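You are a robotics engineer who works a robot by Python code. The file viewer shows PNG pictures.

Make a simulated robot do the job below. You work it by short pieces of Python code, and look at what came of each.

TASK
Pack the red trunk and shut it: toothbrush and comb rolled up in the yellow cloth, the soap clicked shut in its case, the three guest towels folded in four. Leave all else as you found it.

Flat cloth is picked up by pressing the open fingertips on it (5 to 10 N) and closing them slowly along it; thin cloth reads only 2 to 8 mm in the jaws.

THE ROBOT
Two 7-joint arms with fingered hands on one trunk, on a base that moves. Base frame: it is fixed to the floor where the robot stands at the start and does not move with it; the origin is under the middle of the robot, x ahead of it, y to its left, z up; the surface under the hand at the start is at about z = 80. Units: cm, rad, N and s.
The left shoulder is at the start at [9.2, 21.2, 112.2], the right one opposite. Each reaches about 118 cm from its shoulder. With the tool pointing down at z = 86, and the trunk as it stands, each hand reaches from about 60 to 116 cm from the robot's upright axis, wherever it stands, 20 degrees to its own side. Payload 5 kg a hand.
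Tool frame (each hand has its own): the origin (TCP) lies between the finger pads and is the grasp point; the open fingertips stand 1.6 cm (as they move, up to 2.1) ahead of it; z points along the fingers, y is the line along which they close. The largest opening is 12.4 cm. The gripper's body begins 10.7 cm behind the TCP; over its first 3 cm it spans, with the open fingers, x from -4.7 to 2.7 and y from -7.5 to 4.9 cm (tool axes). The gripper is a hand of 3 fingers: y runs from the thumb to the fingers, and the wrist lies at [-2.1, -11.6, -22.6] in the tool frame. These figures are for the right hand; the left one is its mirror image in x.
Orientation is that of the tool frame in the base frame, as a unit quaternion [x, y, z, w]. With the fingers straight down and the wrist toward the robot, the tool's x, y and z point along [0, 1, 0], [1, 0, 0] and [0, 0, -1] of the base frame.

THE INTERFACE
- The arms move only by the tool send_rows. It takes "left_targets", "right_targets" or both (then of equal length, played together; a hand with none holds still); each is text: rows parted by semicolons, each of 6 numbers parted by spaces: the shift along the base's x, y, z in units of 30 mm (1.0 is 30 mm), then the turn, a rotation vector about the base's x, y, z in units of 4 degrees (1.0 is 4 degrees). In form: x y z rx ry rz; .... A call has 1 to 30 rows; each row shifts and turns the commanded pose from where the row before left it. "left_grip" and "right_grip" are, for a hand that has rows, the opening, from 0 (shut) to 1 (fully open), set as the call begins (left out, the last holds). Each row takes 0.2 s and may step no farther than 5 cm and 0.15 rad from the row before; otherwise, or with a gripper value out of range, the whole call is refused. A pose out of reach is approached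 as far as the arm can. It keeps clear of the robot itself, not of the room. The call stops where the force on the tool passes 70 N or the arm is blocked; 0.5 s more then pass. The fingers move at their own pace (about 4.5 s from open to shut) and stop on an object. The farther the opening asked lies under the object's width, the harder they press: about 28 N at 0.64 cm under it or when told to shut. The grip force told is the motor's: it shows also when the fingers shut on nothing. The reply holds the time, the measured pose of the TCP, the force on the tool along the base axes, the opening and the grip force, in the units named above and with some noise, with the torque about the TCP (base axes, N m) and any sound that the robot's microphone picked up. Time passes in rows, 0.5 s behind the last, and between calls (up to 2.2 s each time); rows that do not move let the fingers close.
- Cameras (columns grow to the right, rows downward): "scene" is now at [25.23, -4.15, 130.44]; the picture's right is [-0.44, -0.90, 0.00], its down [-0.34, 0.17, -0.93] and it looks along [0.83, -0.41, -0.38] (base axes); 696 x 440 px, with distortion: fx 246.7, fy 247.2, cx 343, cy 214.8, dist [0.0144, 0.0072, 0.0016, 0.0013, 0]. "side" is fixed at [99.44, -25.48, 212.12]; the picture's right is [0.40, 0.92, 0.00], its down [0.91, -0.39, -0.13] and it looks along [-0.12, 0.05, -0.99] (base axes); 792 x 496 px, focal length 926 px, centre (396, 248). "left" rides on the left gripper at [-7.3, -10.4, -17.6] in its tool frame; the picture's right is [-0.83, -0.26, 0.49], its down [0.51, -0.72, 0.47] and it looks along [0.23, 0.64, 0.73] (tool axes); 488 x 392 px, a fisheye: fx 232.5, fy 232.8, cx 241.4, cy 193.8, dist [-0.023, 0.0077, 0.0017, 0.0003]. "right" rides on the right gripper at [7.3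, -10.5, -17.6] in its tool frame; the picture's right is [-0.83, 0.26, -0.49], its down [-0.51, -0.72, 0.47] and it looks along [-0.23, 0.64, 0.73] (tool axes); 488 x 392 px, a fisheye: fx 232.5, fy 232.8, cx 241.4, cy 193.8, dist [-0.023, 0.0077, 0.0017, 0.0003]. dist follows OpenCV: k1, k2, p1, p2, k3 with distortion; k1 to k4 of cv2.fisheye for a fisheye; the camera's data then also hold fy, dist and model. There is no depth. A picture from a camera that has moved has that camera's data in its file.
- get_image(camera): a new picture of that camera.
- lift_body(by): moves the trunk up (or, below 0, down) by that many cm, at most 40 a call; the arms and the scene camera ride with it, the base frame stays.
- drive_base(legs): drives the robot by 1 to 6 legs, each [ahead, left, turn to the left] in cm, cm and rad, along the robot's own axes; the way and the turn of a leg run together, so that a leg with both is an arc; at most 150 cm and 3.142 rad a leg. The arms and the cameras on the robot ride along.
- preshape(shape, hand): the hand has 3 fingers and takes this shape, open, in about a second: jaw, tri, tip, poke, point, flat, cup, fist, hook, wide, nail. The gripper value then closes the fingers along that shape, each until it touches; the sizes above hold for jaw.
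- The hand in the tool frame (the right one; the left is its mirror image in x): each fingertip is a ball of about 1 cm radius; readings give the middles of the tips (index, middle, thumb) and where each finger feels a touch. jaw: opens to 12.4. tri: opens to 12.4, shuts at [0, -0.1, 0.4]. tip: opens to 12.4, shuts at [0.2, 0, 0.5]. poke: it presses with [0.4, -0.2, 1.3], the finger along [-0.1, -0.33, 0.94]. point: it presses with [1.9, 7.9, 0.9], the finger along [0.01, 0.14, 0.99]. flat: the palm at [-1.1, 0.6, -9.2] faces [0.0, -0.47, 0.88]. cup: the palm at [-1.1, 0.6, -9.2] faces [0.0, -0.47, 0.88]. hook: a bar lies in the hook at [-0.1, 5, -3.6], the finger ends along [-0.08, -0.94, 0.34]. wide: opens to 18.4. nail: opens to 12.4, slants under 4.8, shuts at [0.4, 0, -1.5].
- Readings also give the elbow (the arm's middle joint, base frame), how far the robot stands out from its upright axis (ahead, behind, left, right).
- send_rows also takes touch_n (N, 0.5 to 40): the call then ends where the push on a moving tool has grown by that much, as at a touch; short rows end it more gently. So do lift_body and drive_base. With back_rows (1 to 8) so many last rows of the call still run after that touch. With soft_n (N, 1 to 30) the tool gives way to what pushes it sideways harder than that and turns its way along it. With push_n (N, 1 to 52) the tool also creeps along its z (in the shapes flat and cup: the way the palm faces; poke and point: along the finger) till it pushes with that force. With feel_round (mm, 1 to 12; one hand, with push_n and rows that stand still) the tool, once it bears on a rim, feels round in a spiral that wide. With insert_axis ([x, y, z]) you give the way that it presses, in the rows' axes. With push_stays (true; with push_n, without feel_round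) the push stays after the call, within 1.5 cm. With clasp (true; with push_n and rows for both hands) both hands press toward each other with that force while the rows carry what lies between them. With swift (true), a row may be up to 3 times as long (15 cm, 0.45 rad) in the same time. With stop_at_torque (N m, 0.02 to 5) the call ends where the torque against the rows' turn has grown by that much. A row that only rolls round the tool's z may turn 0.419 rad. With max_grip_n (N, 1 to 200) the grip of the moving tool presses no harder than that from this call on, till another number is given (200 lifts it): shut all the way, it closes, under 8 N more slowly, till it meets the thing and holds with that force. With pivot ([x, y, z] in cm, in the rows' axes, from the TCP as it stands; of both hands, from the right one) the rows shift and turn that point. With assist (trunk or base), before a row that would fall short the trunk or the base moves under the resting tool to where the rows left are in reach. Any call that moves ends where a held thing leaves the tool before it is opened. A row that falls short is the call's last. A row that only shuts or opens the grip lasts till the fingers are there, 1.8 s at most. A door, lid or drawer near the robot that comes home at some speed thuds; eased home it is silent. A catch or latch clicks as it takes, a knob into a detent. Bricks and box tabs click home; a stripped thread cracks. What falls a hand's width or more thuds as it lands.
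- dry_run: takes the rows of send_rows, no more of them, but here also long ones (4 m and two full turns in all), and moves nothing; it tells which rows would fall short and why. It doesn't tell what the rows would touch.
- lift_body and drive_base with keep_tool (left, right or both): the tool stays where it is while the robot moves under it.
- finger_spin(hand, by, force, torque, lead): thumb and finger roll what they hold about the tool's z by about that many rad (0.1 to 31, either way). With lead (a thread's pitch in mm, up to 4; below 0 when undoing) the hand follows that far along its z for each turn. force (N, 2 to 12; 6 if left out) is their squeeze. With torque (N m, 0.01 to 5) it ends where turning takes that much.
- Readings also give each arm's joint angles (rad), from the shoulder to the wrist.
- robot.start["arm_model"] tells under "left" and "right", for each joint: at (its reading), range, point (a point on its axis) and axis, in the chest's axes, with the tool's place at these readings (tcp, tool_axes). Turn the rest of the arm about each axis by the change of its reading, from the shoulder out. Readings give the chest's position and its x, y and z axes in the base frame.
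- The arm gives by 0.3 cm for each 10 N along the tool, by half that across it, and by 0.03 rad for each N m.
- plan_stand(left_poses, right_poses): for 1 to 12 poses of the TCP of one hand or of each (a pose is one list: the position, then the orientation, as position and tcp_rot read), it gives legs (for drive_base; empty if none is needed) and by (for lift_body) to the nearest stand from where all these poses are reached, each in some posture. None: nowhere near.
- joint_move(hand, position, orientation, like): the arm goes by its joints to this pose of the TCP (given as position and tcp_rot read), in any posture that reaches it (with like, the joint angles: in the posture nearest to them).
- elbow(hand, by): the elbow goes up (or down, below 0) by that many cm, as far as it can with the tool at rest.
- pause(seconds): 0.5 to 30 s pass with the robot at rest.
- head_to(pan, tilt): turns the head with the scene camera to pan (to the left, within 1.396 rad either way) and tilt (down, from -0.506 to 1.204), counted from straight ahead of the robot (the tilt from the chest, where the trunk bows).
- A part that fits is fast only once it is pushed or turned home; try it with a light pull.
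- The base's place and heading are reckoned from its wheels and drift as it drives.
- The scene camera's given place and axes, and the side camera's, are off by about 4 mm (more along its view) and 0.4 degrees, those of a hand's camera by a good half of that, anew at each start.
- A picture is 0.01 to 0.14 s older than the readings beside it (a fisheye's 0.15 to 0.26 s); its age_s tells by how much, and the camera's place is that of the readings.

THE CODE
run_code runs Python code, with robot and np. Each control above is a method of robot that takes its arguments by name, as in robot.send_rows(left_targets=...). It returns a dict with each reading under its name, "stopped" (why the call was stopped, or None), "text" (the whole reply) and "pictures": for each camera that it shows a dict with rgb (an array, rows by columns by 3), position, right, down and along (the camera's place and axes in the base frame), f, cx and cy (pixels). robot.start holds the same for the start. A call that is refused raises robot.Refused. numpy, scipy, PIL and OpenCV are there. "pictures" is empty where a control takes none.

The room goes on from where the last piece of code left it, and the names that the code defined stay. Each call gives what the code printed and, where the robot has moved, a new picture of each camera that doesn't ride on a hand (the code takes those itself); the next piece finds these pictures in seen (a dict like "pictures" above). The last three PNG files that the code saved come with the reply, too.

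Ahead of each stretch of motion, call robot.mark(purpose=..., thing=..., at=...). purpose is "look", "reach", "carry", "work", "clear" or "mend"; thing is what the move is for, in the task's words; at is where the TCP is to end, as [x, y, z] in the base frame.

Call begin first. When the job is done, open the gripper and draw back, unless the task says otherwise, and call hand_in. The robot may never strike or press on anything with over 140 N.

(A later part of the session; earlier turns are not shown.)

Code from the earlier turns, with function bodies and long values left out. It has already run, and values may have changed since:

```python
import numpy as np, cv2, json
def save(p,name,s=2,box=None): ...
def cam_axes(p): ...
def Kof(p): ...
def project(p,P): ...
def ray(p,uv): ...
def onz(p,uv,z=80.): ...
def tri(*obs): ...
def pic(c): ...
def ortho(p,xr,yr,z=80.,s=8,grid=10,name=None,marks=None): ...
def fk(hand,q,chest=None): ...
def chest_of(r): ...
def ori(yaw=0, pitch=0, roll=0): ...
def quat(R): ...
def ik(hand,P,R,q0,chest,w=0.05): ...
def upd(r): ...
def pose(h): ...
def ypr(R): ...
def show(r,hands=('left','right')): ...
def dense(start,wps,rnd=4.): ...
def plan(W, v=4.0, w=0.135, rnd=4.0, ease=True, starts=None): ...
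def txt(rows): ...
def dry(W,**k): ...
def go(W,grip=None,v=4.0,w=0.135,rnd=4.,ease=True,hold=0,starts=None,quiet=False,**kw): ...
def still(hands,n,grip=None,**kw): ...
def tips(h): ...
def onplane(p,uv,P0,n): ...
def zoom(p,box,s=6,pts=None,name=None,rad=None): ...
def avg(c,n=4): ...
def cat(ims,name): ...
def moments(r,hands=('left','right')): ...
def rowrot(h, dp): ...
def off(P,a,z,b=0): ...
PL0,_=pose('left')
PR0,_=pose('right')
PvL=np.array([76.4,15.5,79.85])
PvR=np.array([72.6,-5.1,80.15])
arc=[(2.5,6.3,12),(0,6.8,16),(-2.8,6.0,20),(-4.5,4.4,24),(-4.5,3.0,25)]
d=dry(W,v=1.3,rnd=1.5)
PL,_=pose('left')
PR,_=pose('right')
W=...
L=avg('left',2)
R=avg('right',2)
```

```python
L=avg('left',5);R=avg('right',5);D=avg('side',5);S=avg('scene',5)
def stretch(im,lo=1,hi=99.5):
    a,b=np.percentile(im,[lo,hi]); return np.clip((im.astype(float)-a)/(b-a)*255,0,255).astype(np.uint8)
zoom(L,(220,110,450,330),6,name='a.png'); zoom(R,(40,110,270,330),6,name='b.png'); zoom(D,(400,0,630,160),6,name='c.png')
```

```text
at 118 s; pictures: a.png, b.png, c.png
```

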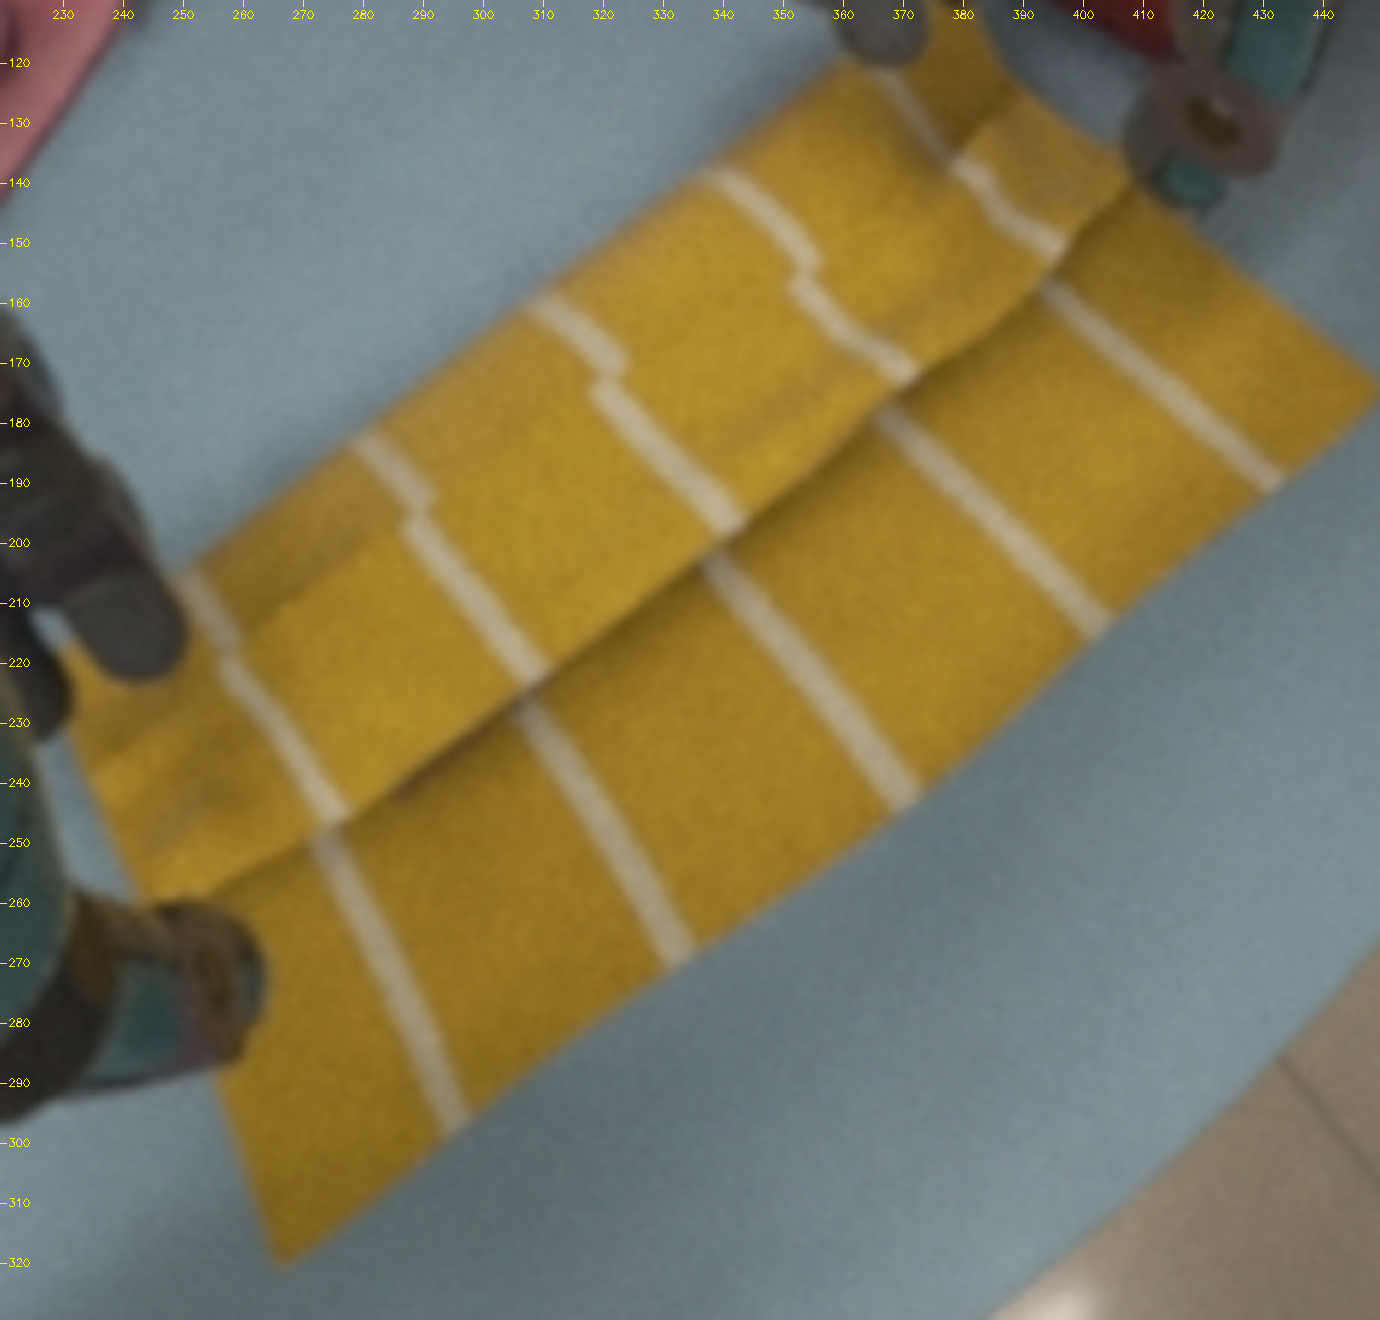

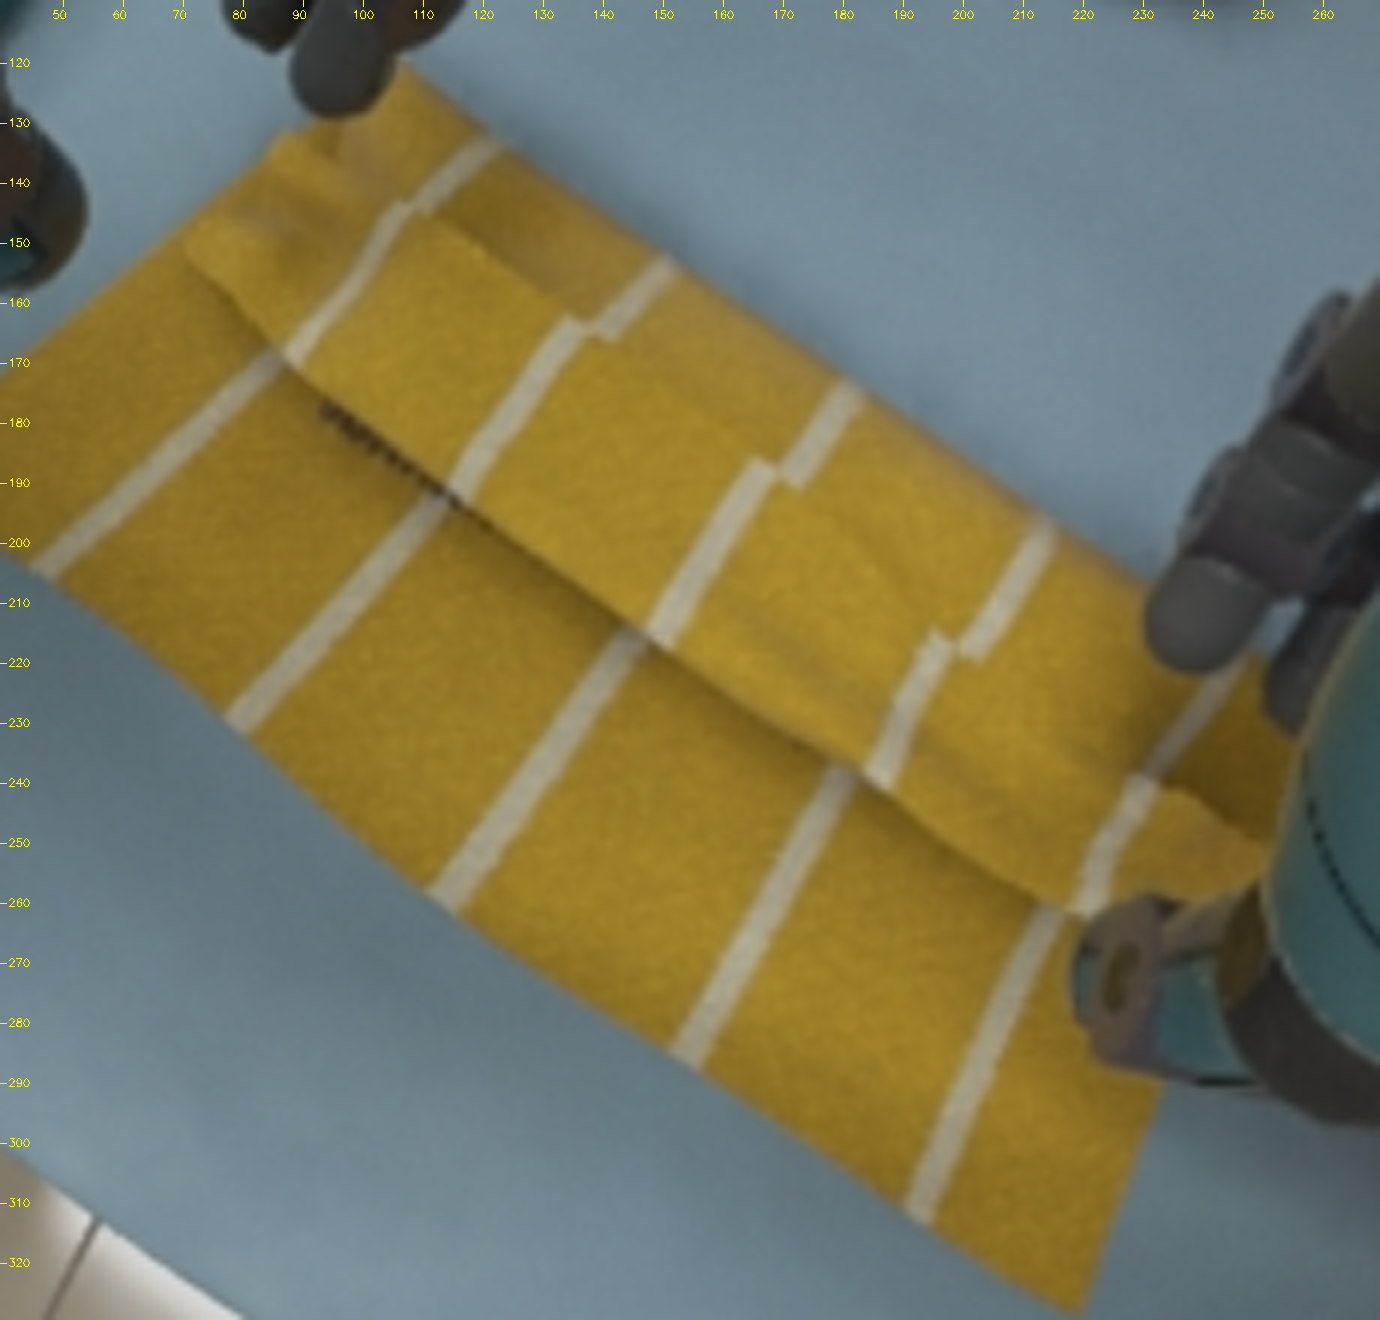

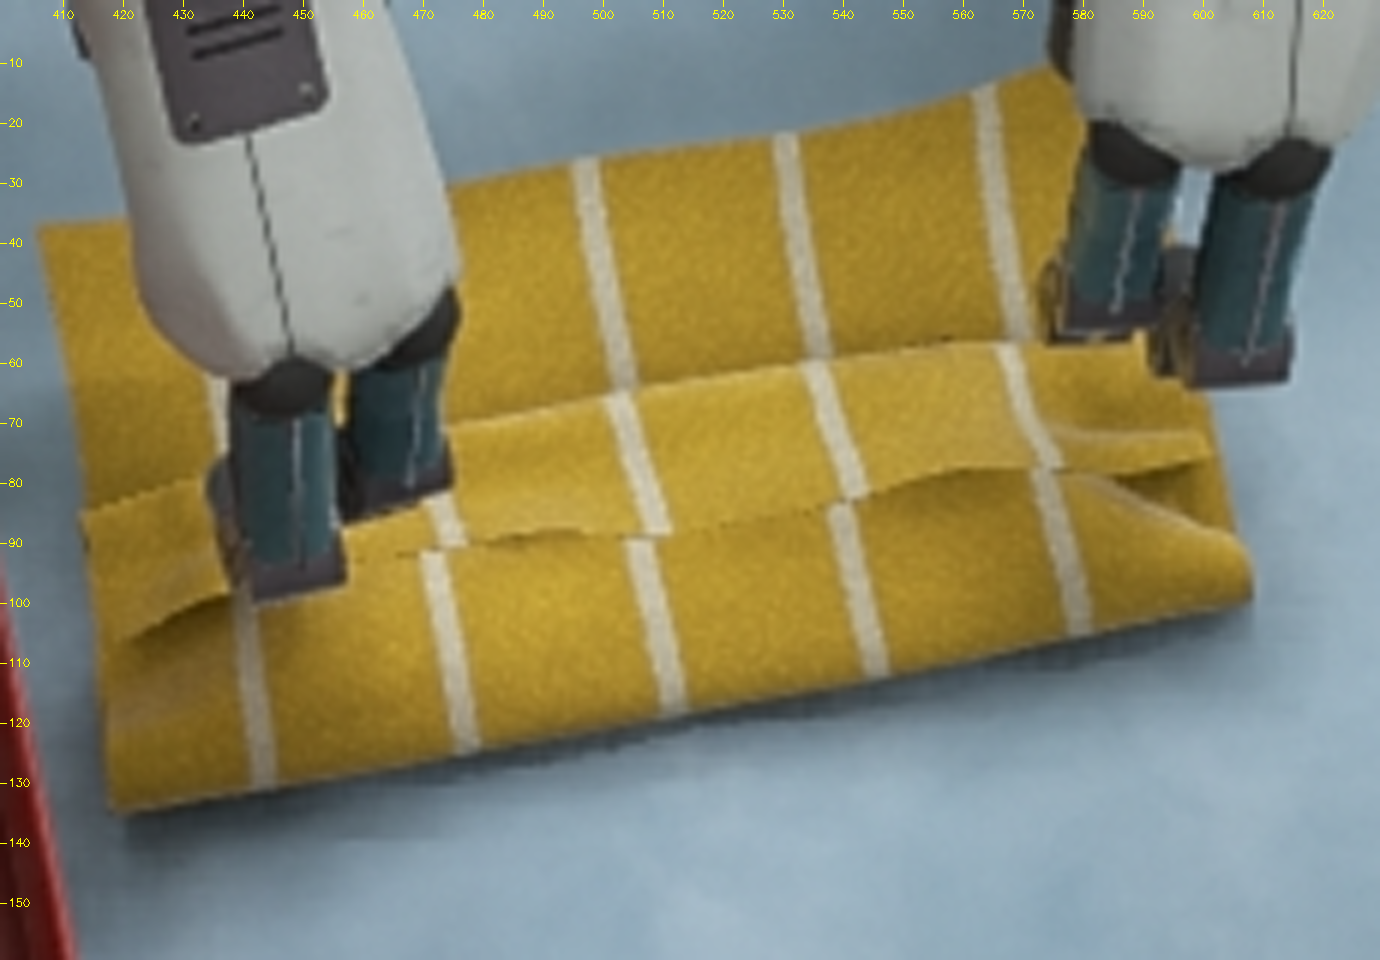

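```python
lp=[(296,298),(333.5,269),(370.5,243),(403,214),(432,189.5)]; rp=[(46.5,205),(79.5,230.5),(113,260),(153.5,287),(192.5,313)]
dp=[(563.5,13.5),(530.5,21.5),(497,25.5)]
A=onz(L,lp,80.1);B=onz(R,rp,80.1);C=onz(D,dp,80.1); print(A,B,C,sep='\n')
ref=(A+B)/2
L2=dict(L,position=L['position']+(ref-A).mean(0));R2=dict(R,position=R['position']+(ref-B).mean(0));D2=dict(D,position=D['position']+(ref[:3]-C).mean(0))
for n,a,b in [('hem1',(257.5,219),(107,143.5)),('hem2',(288.5,195),(135.5,162.5)),('hem3',(319.5,173),(167,187)),('hem4',(352,156),(196.5,216)),('hem5',(379,137),(230,239)),
  ('apex1',(276,246),(88,170.5)),('apex2',(309.5,222.5),(115.5,193)),('apex3',(342,197),(149.5,217)),('apex4',(371,171.5),(186,241)),('apex5',(396.5,151),(221,262)),('teeth',(285,243),(92.5,178))]:
    print(n,*tri((L2,a),(R2,b)))
print(onz(D2,[(579,105),(545.5,112),(511.5,118.5),(477.5,124.5),(443,131)],81))
```

```text
[[60.809 18.29  80.1  ]
 [60.061 13.172 80.1  ]
 [58.756  8.402 80.1  ]
 [57.676  3.426 80.1  ]
 [56.193 -1.371 80.1  ]]
[[60.842 19.186 80.1  ]
 [60.076 14.02  80.1  ]
 [58.701  9.242 80.1  ]
 [57.592  4.201 80.1  ]
 [56.104 -0.651 80.1  ]]
[[61.337 18.151 80.1  ]
 [60.517 13.133 80.1  ]
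 [59.104  8.312 80.1  ]]
hem1 [70.242 15.406 83.017] [0.01 0.01]
hem2 [69.133 10.86  83.415] [0.08 0.08]
hem3 [68.423  6.233 82.702] [0.06 0.06]
hem4 [66.818  1.682 82.057] [0.05 0.05]
hem5 [65.731 -3.204 81.658] [0.16 0.16]
apex1 [66.973 16.194 80.906] [0.01 0.01]
apex2 [65.616 11.541 81.377] [0. 0.]
apex3 [64.673  6.756 81.282] [0.03 0.03]
apex4 [63.754  1.874 81.185] [0.01 0.01]
apex5 [62.805 -2.943 80.838] [0.12 0.12]
teeth [66.449 15.194 80.73 ] [0.03 0.03]
[[74.685 14.627 81.   ]
 [73.7    9.708 81.   ]
 [72.62   4.763 81.   ]
 [71.473 -0.142 81.   ]
 [70.368 -5.136 81.   ]]
at 118 s; pictures: none, as the robot has not moved
```

```python
robot.mark(purpose='mend',thing='yellow cloth, hemmed flap',at=[66.4,6.3,82])
W={'left':[((68.9,17.7,85),ori(-18,0)),((68.9,17.7,81.8),None)],'right':[((63.9,-4.9,85.3),ori(-8,0,-12)),((63.9,-4.9,82.3),None)]}
d=dry(W,v=1.5,rnd=1.5)
if 'every row' in d['text']:
    r=go(W,v=1.5,rnd=1.5,touch_n=4)
    L=avg('left',2);R=avg('right',2)
    cat([zoom(L,(150,120,400,340),3),zoom(R,(90,120,340,340),3)],'a.png')
```

```text
7 rows: every row is in reach
left fingertips at the last pose, as now bent (base frame): [[71.4, 16.0, 81.3], [72.2, 18.1, 81.3], [66.0, 18.6, 81.5]]
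right fingertips at the last pose, as now bent (base frame): [[66.9, -4.5, 81.6], [66.6, -6.9, 82.3], [60.8, -4.5, 82.0]]
t 121.4 stopped: None
  left [68.95, 17.63, 81.72] ypr [-17.8  -0.    0.2] F [-0.3, -0.5, 0.0] w 4.0 gf 0.1 elb [41.61, 63.61, 98.01]
  right [63.9, -4.85, 82.32] ypr [ -7.9   0.1 -11.8] F [0.4, 0.5, 0.2] w 4.03 gf 0.0 elb [37.3, -35.6, 127.39]
  > left joints allow a turn about the tool's z of: [3.84, -1.92]
  > right joints allow a turn about the tool's z of: [5.061, -0.873]
at 122 s; pictures: scene, side, a.png
```

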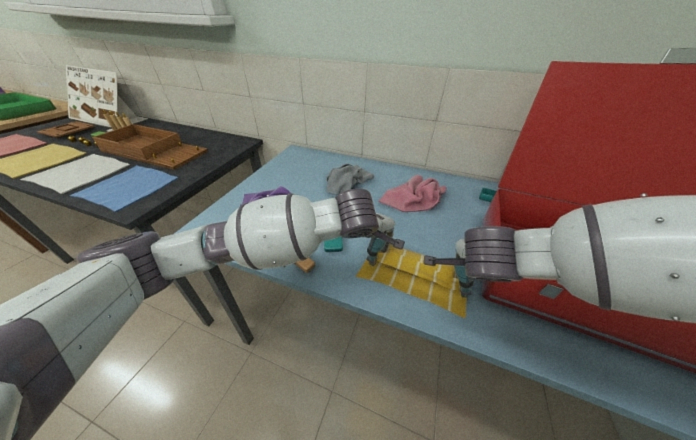

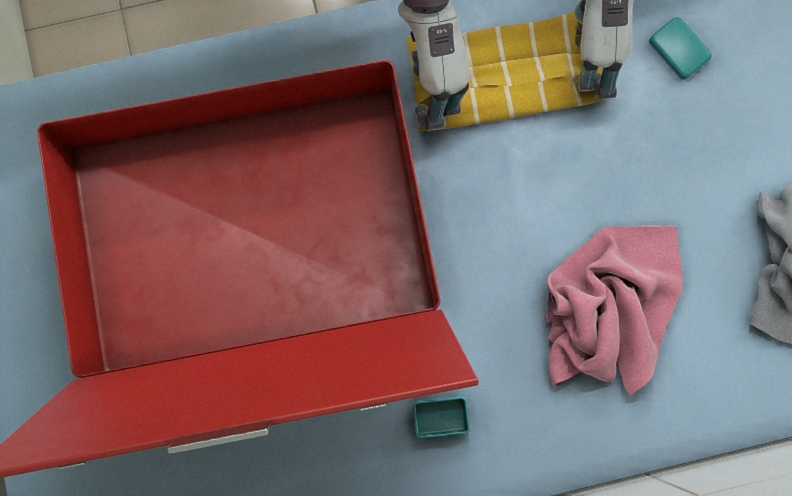

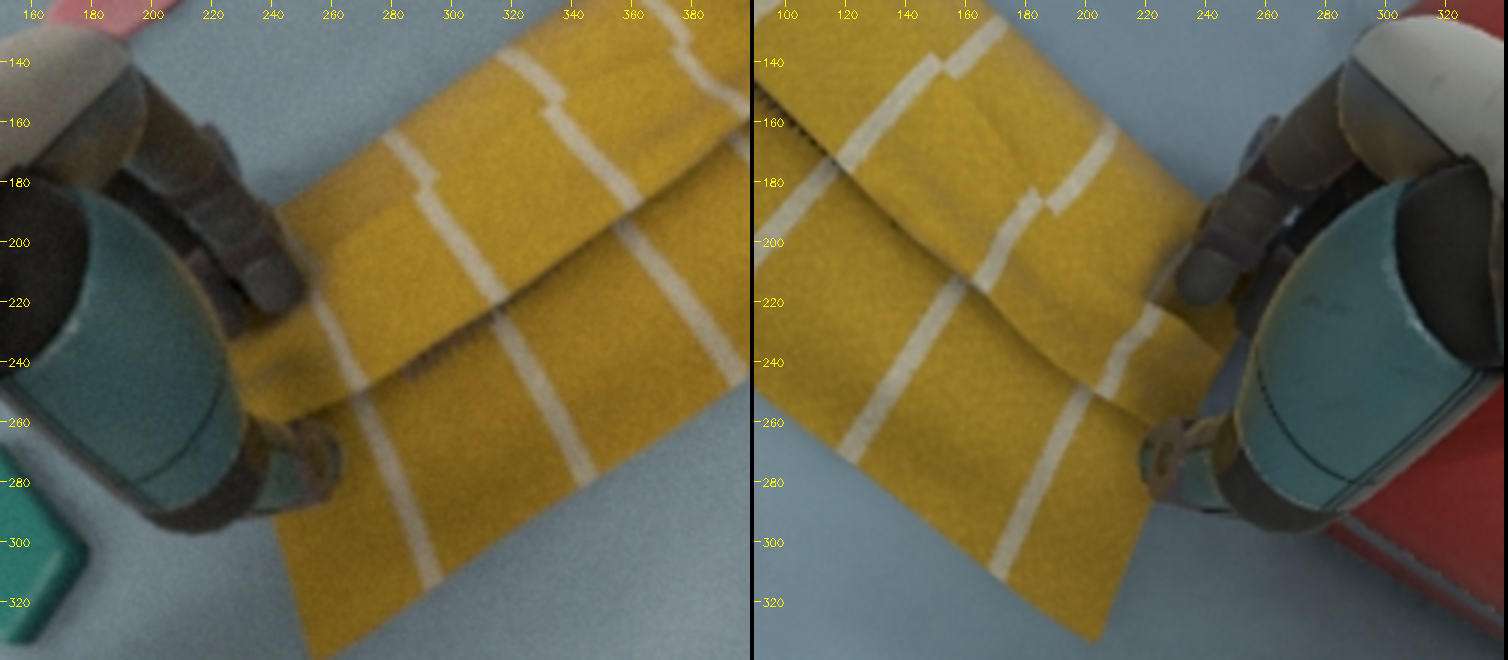

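```python
r=still(['left','right'],9,grip={'left':0,'right':0},max_grip_n=20); moments(r)
PL,_=pose('left');PR,_=pose('right')
r=go({'left':[(off(PL,0.3,2.5),None),(off(PL,1.5,5),None)],'right':[(off(PR,0.3,2.5),None),(off(PR,1.8,5),None)]},v=1.3,rnd=1.5)
L=avg('left',2);R=avg('right',2)
cat([zoom(L,(150,120,400,340),3),zoom(R,(90,120,340,340),3)],'a.png')
```

```text
t 126.4 stopped: None
  left [68.96, 17.63, 81.79] ypr [-17.8  -0.    0.2] F [-0.2, -0.5, 0.2] w 0.0 gf 20.9 elb [41.6, 63.59, 98.1]
  right [63.89, -4.86, 82.33] ypr [ -7.9   0.1 -11.8] F [0.4, 0.4, 0.1] w 0.0 gf 20.0 elb [37.3, -35.6, 127.39]
  > left_mean force: [-0.33, -0.47, 0.13]
  > right_mean force: [0.38, 0.43, 0.2]
  > left joints allow a turn about the tool's z of: [3.84, -1.92]
  > right joints allow a turn about the tool's z of: [5.061, -0.873]
   left tool F [-0.548 -0.17  -0.131] M [-0.001  0.063 -0.04 ] y of load nan [[-0.89, 0.25, 0.45], [1.52, -0.02, 0.36], [0.11, -0.75, 0.4]]
   right tool F [ 0.427  0.318 -0.293] M [ 0.064 -0.069  0.007] y of load nan [[1.18, 0.26, 0.48], [-1.4, 0.11, 0.42], [-0.08, -0.49, 0.3]]
t 128.2 stopped: None
  left [70.44, 17.43, 86.75] ypr [-17.8  -0.    0.2] F [0.2, -0.1, -0.1] w 0.0 gf 3.0 elb [43.31, 62.91, 100.19]
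  right [65.73, -5.21, 87.3] ypr [ -7.9   0.1 -11.8] F [0.6, 0.5, 0.4] w 0.0 gf 2.6 elb [36.39, -35.8, 130.5]
  > left joints allow a turn about the tool's z of: [3.84, -1.92]
  > right joints allow a turn about the tool's z of: [5.061, -0.873]
at 129 s; pictures: scene, side, a.png
```

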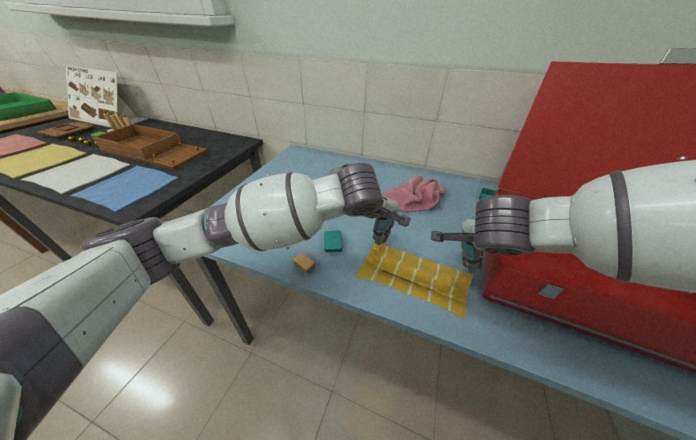

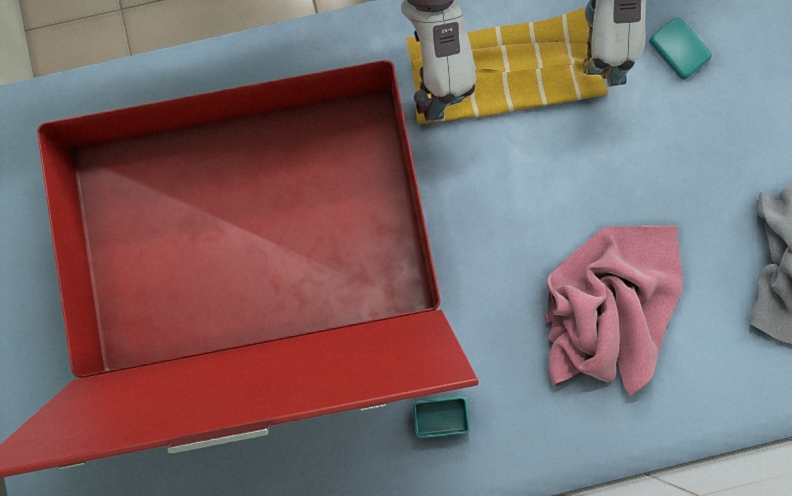

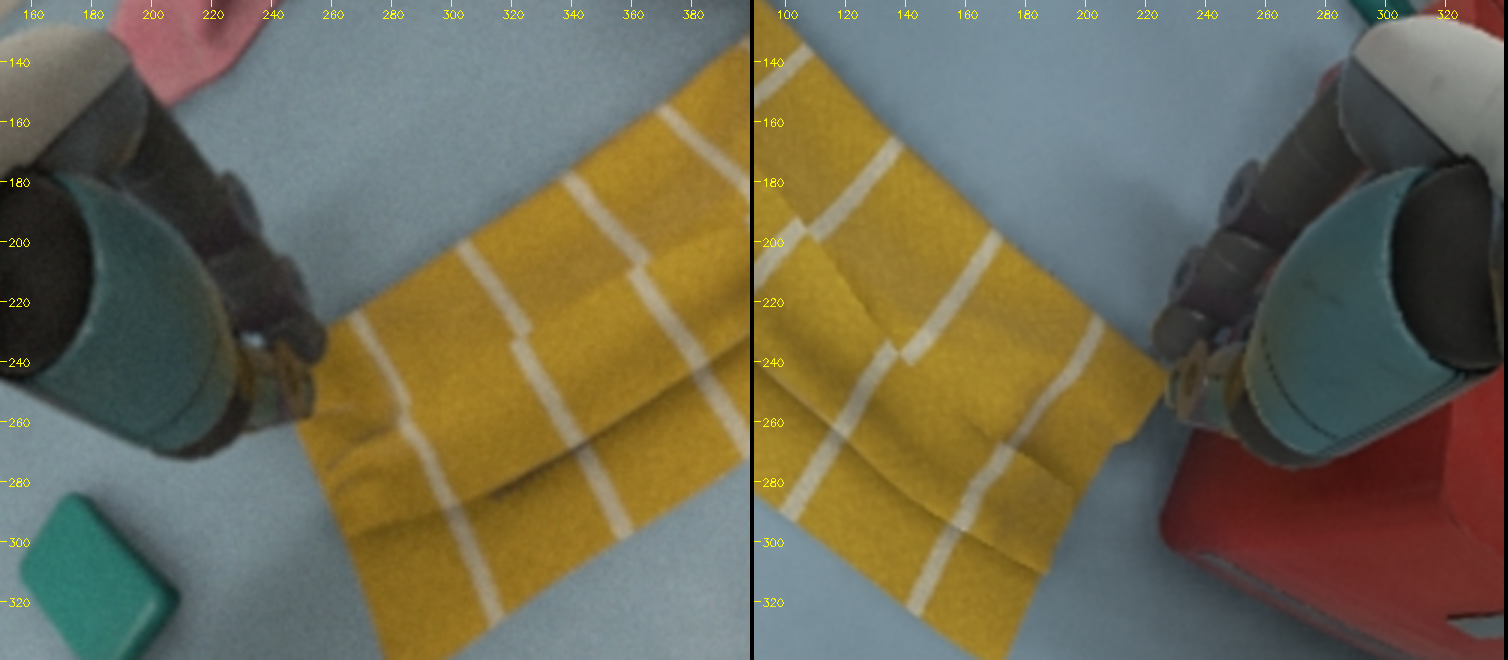

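```python
L=avg('left',4);R=avg('right',4);D=avg('side',4)
cat([ortho(L,(52,80),(-12,26),z=80.6,s=20,grid=2),ortho(R,(52,80),(-12,26),z=80.9,s=20,grid=2)],'a.png')
ortho(D,(52,80),(-12,26),z=81,s=30,grid=2,name='b.png')
```

```text
at 131 s; pictures: a.png, b.png
```

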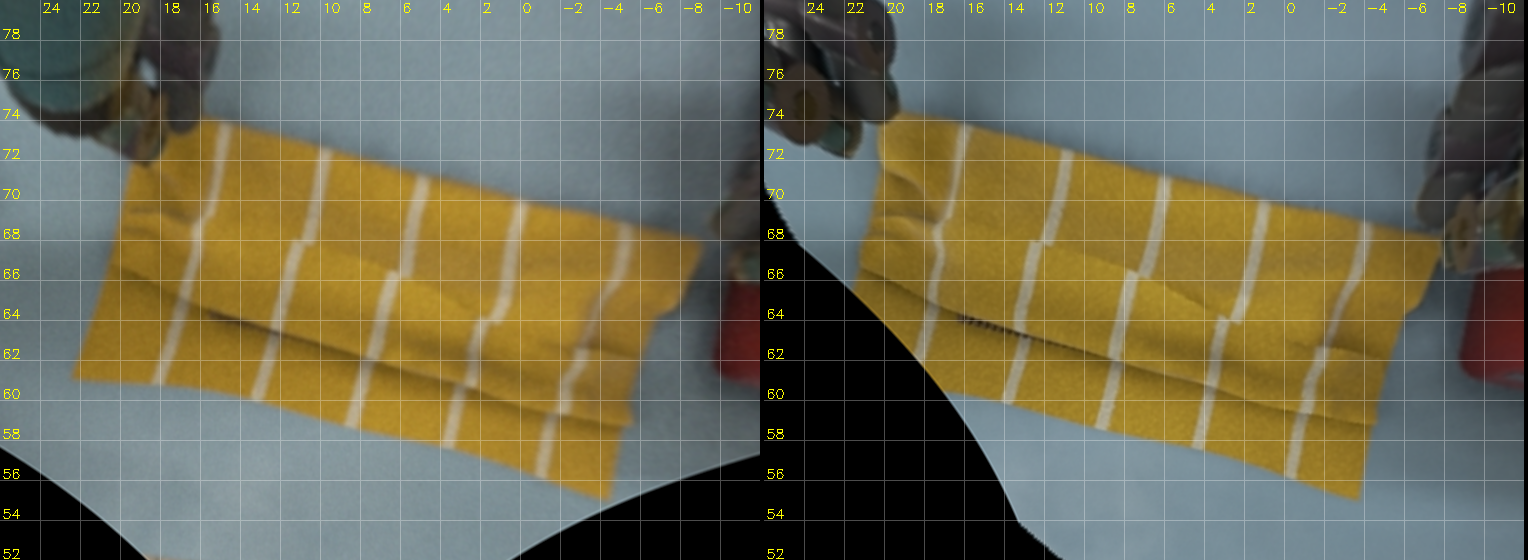

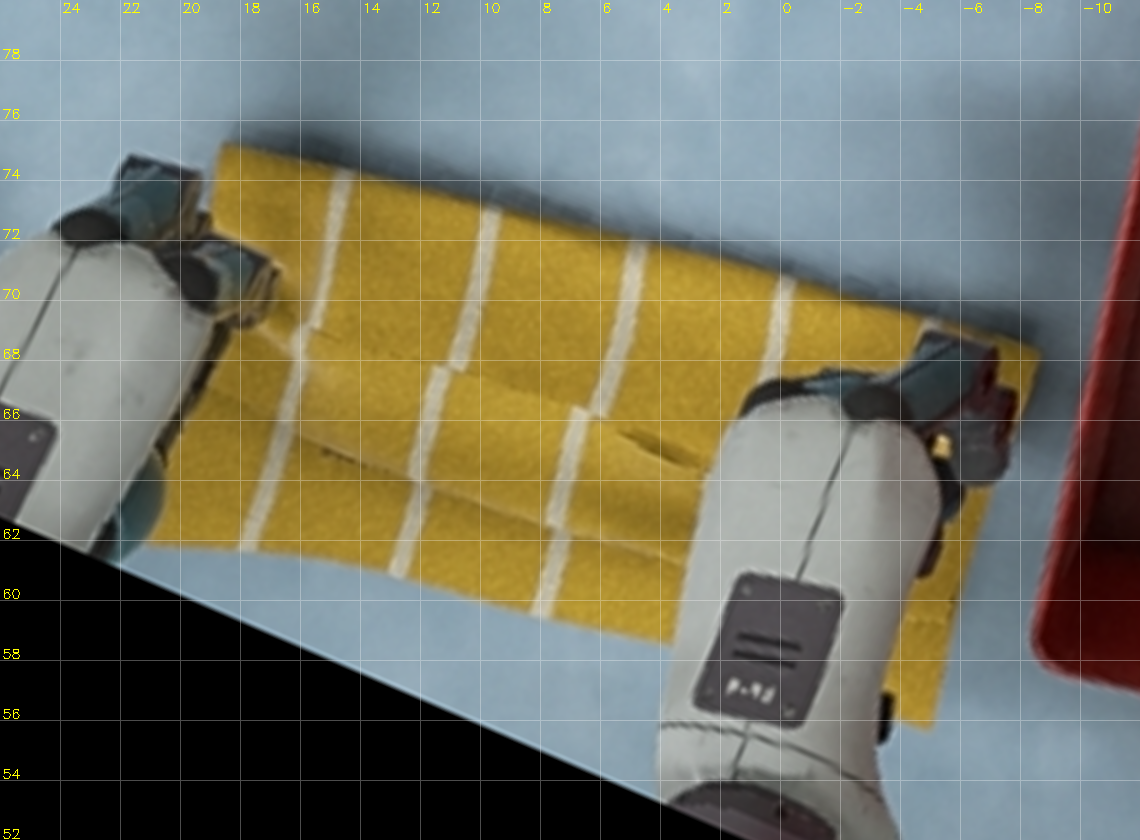

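```python
robot.mark(purpose='mend',thing='yellow cloth, hemmed flap',at=[66.5,6.8,82])
W={'left':[((70.1,17.8,84.5),ori(-15,-0.5)),((70.1,17.8,81.75),None)],'right':[((63.2,-4.2,85),ori(-10,-0.8,-11)),((63.2,-4.2,82.22),None)]}
r=go(W,v=0.6,rnd=1,grip={'left':4,'right':4},touch_n=3)
r=still(['left','right'],12,grip={'left':0,'right':0},max_grip_n=7.5); moments(r)
L=avg('left',2);R=avg('right',2)
cat([zoom(L,(150,120,400,340),3),zoom(R,(90,120,340,340),3)],'a.png')
```

```text
t 134.6 stopped: None
  left [70.09, 17.73, 81.74] ypr [-15.   -0.5  -0.2] F [0.1, 0.1, -0.1] w 3.94 gf 0.0 elb [41.91, 62.79, 97.8]
  right [63.18, -4.17, 82.26] ypr [-10.2  -1.1 -11.2] F [0.5, 0.3, 0.2] w 3.97 gf 0.0 elb [37.71, -35.3, 127.21]
  > left joints allow a turn about the tool's z of: [3.84, -1.92]
  > right joints allow a turn about the tool's z of: [0.698, -1.047]
t 139.2 stopped: None
  left [70.09, 17.72, 81.79] ypr [-15.   -0.4  -0.1] F [0.0, 0.0, 0.4] w 0.0 gf 6.9 elb [41.91, 62.79, 97.8]
  right [63.18, -4.17, 82.28] ypr [-10.2  -1.  -11.1] F [0.4, 0.4, 0.2] w 0.0 gf 7.8 elb [37.71, -35.3, 127.21]
  > left_mean force: [0.09, 0.1, 0.36]
  > right_mean force: [0.42, 0.3, 0.21]
  > left joints allow a turn about the tool's z of: [3.84, -1.92]
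  > right joints allow a turn about the tool's z of: [0.698, -1.047]
   left tool F [ 0.119  0.059 -0.361] M [-0.001 -0.041  0.01 ] y of load nan [[-0.81, 0.42, 0.47], [1.61, 0.01, 0.32], [0.13, -0.74, 0.4]]
   right tool F [ 0.321  0.356 -0.284] M [ 0.084 -0.065  0.015] y of load nan [[0.94, 0.44, 0.53], [-1.65, 0.22, 0.39], [-0.17, -0.77, 0.4]]
at 139 s; pictures: scene, side, a.png
```

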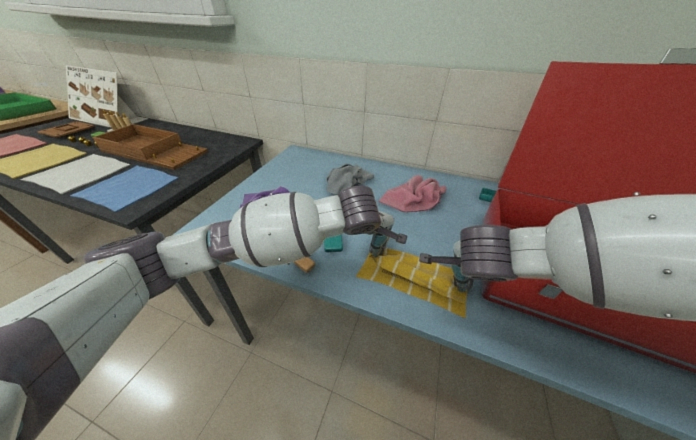

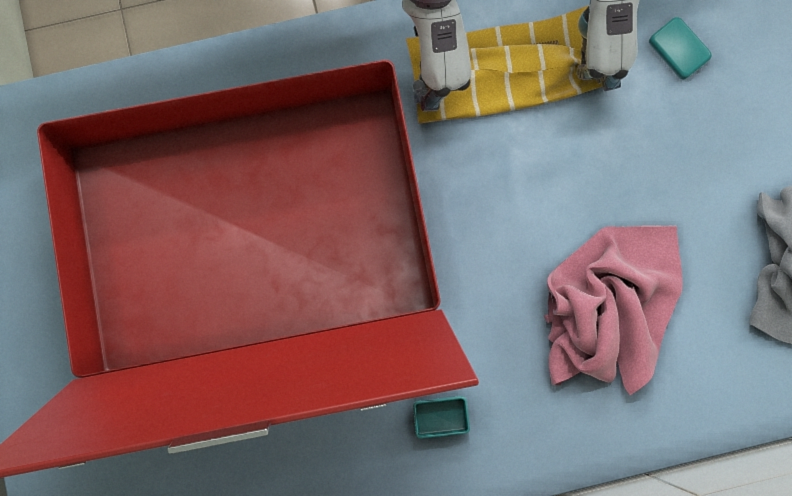

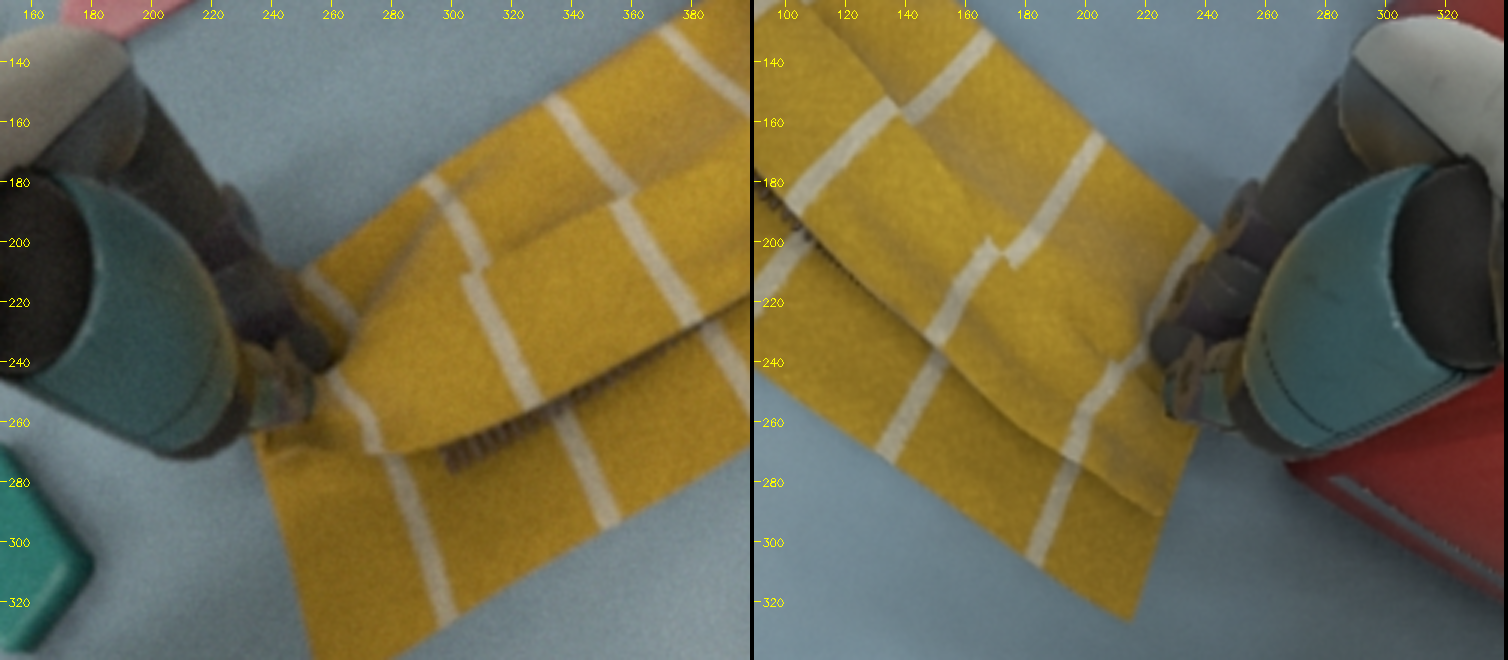

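```python
go({'right':[((63.2,-4.2,82.9),ori(-10,0.5,-10))]},v=1,quiet=True)
go({'right':[((63.1,-4.1,82.9),ori(-10,1.0,-10))]},v=.03,ease=False,grip={'right':4.2},quiet=True)
r=go({'right':[((63.1,-4.1,82.05),ori(-10,1.0,-10))]},v=0.3,ease=False,hold=2,touch_n=2); moments(r,['right'])
r=still(['right'],12,grip={'right':0},max_grip_n=7.5); moments(r)
L=avg('left',2);R=avg('right',2)
cat([zoom(L,(150,120,400,340),3),zoom(R,(90,120,340,340),3)],'a.png')
```

```text
t 142.2 stopped: None
  right [63.08, -4.14, 82.06] ypr [-10.2   1.2 -10.2] F [0.4, 0.5, 0.3] w 3.97 gf 0.1 elb [37.5, -35.49, 126.99]
  > left_mean force: [0.07, -0.15, 0.36]
  > right_mean force: [0.4, 0.52, 0.25]
  > right joints allow a turn about the tool's z of: [0.698, -1.047]
   right tool F [ 0.531  0.307 -0.342] M [ 0.072 -0.084  0.026] y of load nan [[0.77, 3.11, 0.52], [-1.68, 3.03, 0.47], [-0.03, -3.19, 0.44]]
t 146.9 stopped: None
  right [63.08, -4.15, 82.07] ypr [-10.2   1.2 -10.2] F [0.3, 0.3, 0.4] w 0.0 gf 7.5 elb [37.41, -35.59, 127.0]
  > left_mean force: [0.08, -0.18, 0.3]
  > right_mean force: [0.35, 0.47, 0.31]
  > right joints allow a turn about the tool's z of: [0.698, -1.047]
   left tool F [-0.154  0.122 -0.3  ] M [-0.017  0.015 -0.02 ] y of load nan [[-0.81, 0.42, 0.47], [1.61, 0.01, 0.32], [0.13, -0.74, 0.4]]
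   right tool F [ 0.463  0.268 -0.392] M [ 0.076 -0.054  0.016] y of load nan [[0.93, 0.63, 0.58], [-1.61, 0.16, 0.44], [0.05, -0.47, 0.38]]
at 147 s; pictures: scene, side, a.png
```

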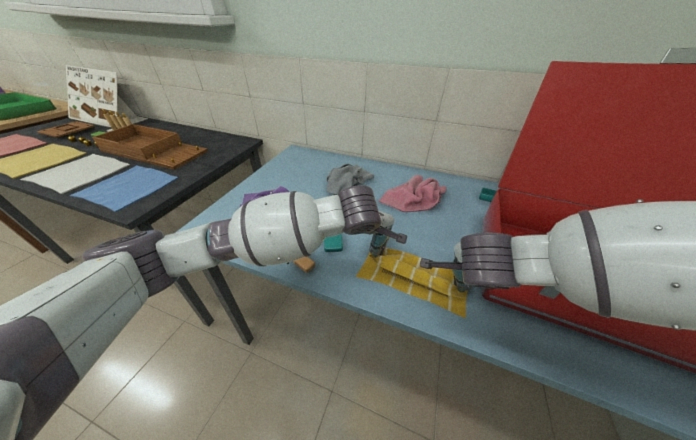

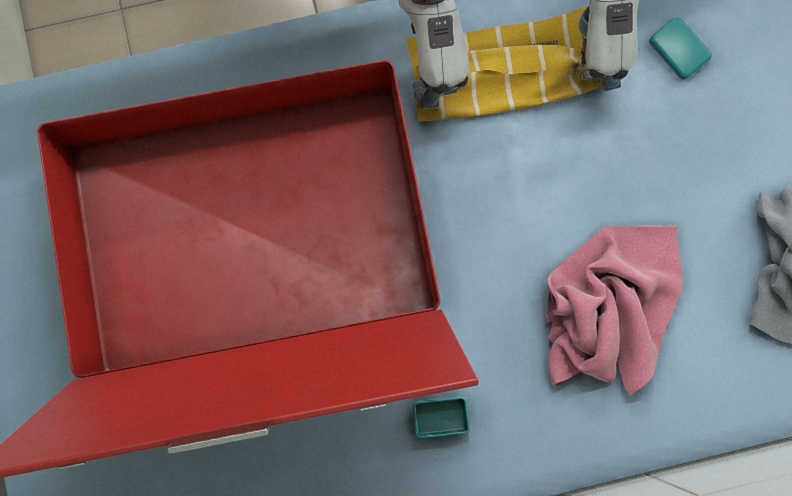

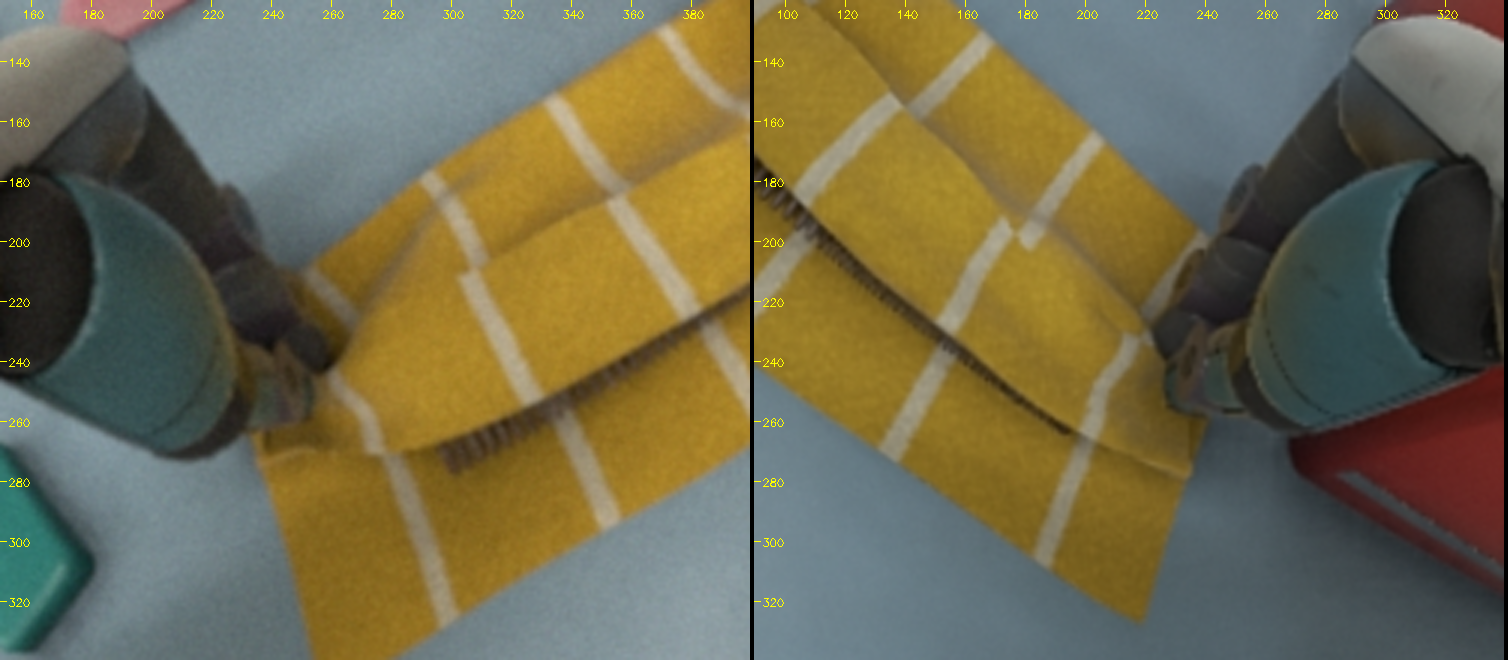

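```python
r=still(['left','right'],3,grip={'left':0,'right':0},max_grip_n=20)
PL,_=pose('left');PR,_=pose('right')
r=go({'left':[(off(PL,0.5,3.5),None)],'right':[(off(PR,0.5,3.5),None)]},v=1.2,rnd=1.5); moments(r)
L=avg('left',2);R=avg('right',2)
cat([zoom(L,(150,120,400,340),3),zoom(R,(90,120,340,340),3)],'a.png')
```

```text
t 147.7 stopped: None
  left [70.09, 17.7, 81.82] ypr [-15.   -0.4  -0.1] F [0.0, -0.2, 0.4] w 0.0 gf 20.2 elb [42.09, 63.0, 98.09]
  right [63.08, -4.15, 82.07] ypr [-10.2   1.2 -10.2] F [0.3, 0.5, 0.4] w 0.0 gf 20.1 elb [37.41, -35.59, 127.0]
  > left_mean force: [-0.01, -0.22, 0.35]
  > right_mean force: [0.38, 0.45, 0.36]
  > left joints allow a turn about the tool's z of: [3.84, -1.92]
  > right joints allow a turn about the tool's z of: [0.698, -1.047]
t 149.2 stopped: None
  left [70.57, 17.67, 85.22] ypr [-15.   -0.4  -0.1] F [0.0, -0.1, -0.3] w 0.0 gf 2.9 elb [43.0, 62.7, 99.29]
  right [63.6, -4.18, 85.5] ypr [-10.3   0.8 -10.3] F [0.5, 0.3, 0.0] w 0.0 gf 3.2 elb [36.7, -35.91, 128.99]
  > left joints allow a turn about the tool's z of: [3.84, -1.92]
  > right joints allow a turn about the tool's z of: [0.698, -1.047]
   left tool F [-0.096  0.028  0.3  ] M [0. 0. 0.] y of load nan [[-0.93, 0.29, 0.51], [1.63, 0.57, 0.48], [0.44, -0.67, 0.25]]
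   right tool F [ 0.379  0.438 -0.062] M [ 0.064 -0.072  0.028] y of load nan [[0.9, 0.71, 0.5], [-1.61, 0.57, 0.37], [-0.09, -0.78, 0.3]]
at 150 s; pictures: scene, side, a.png
```

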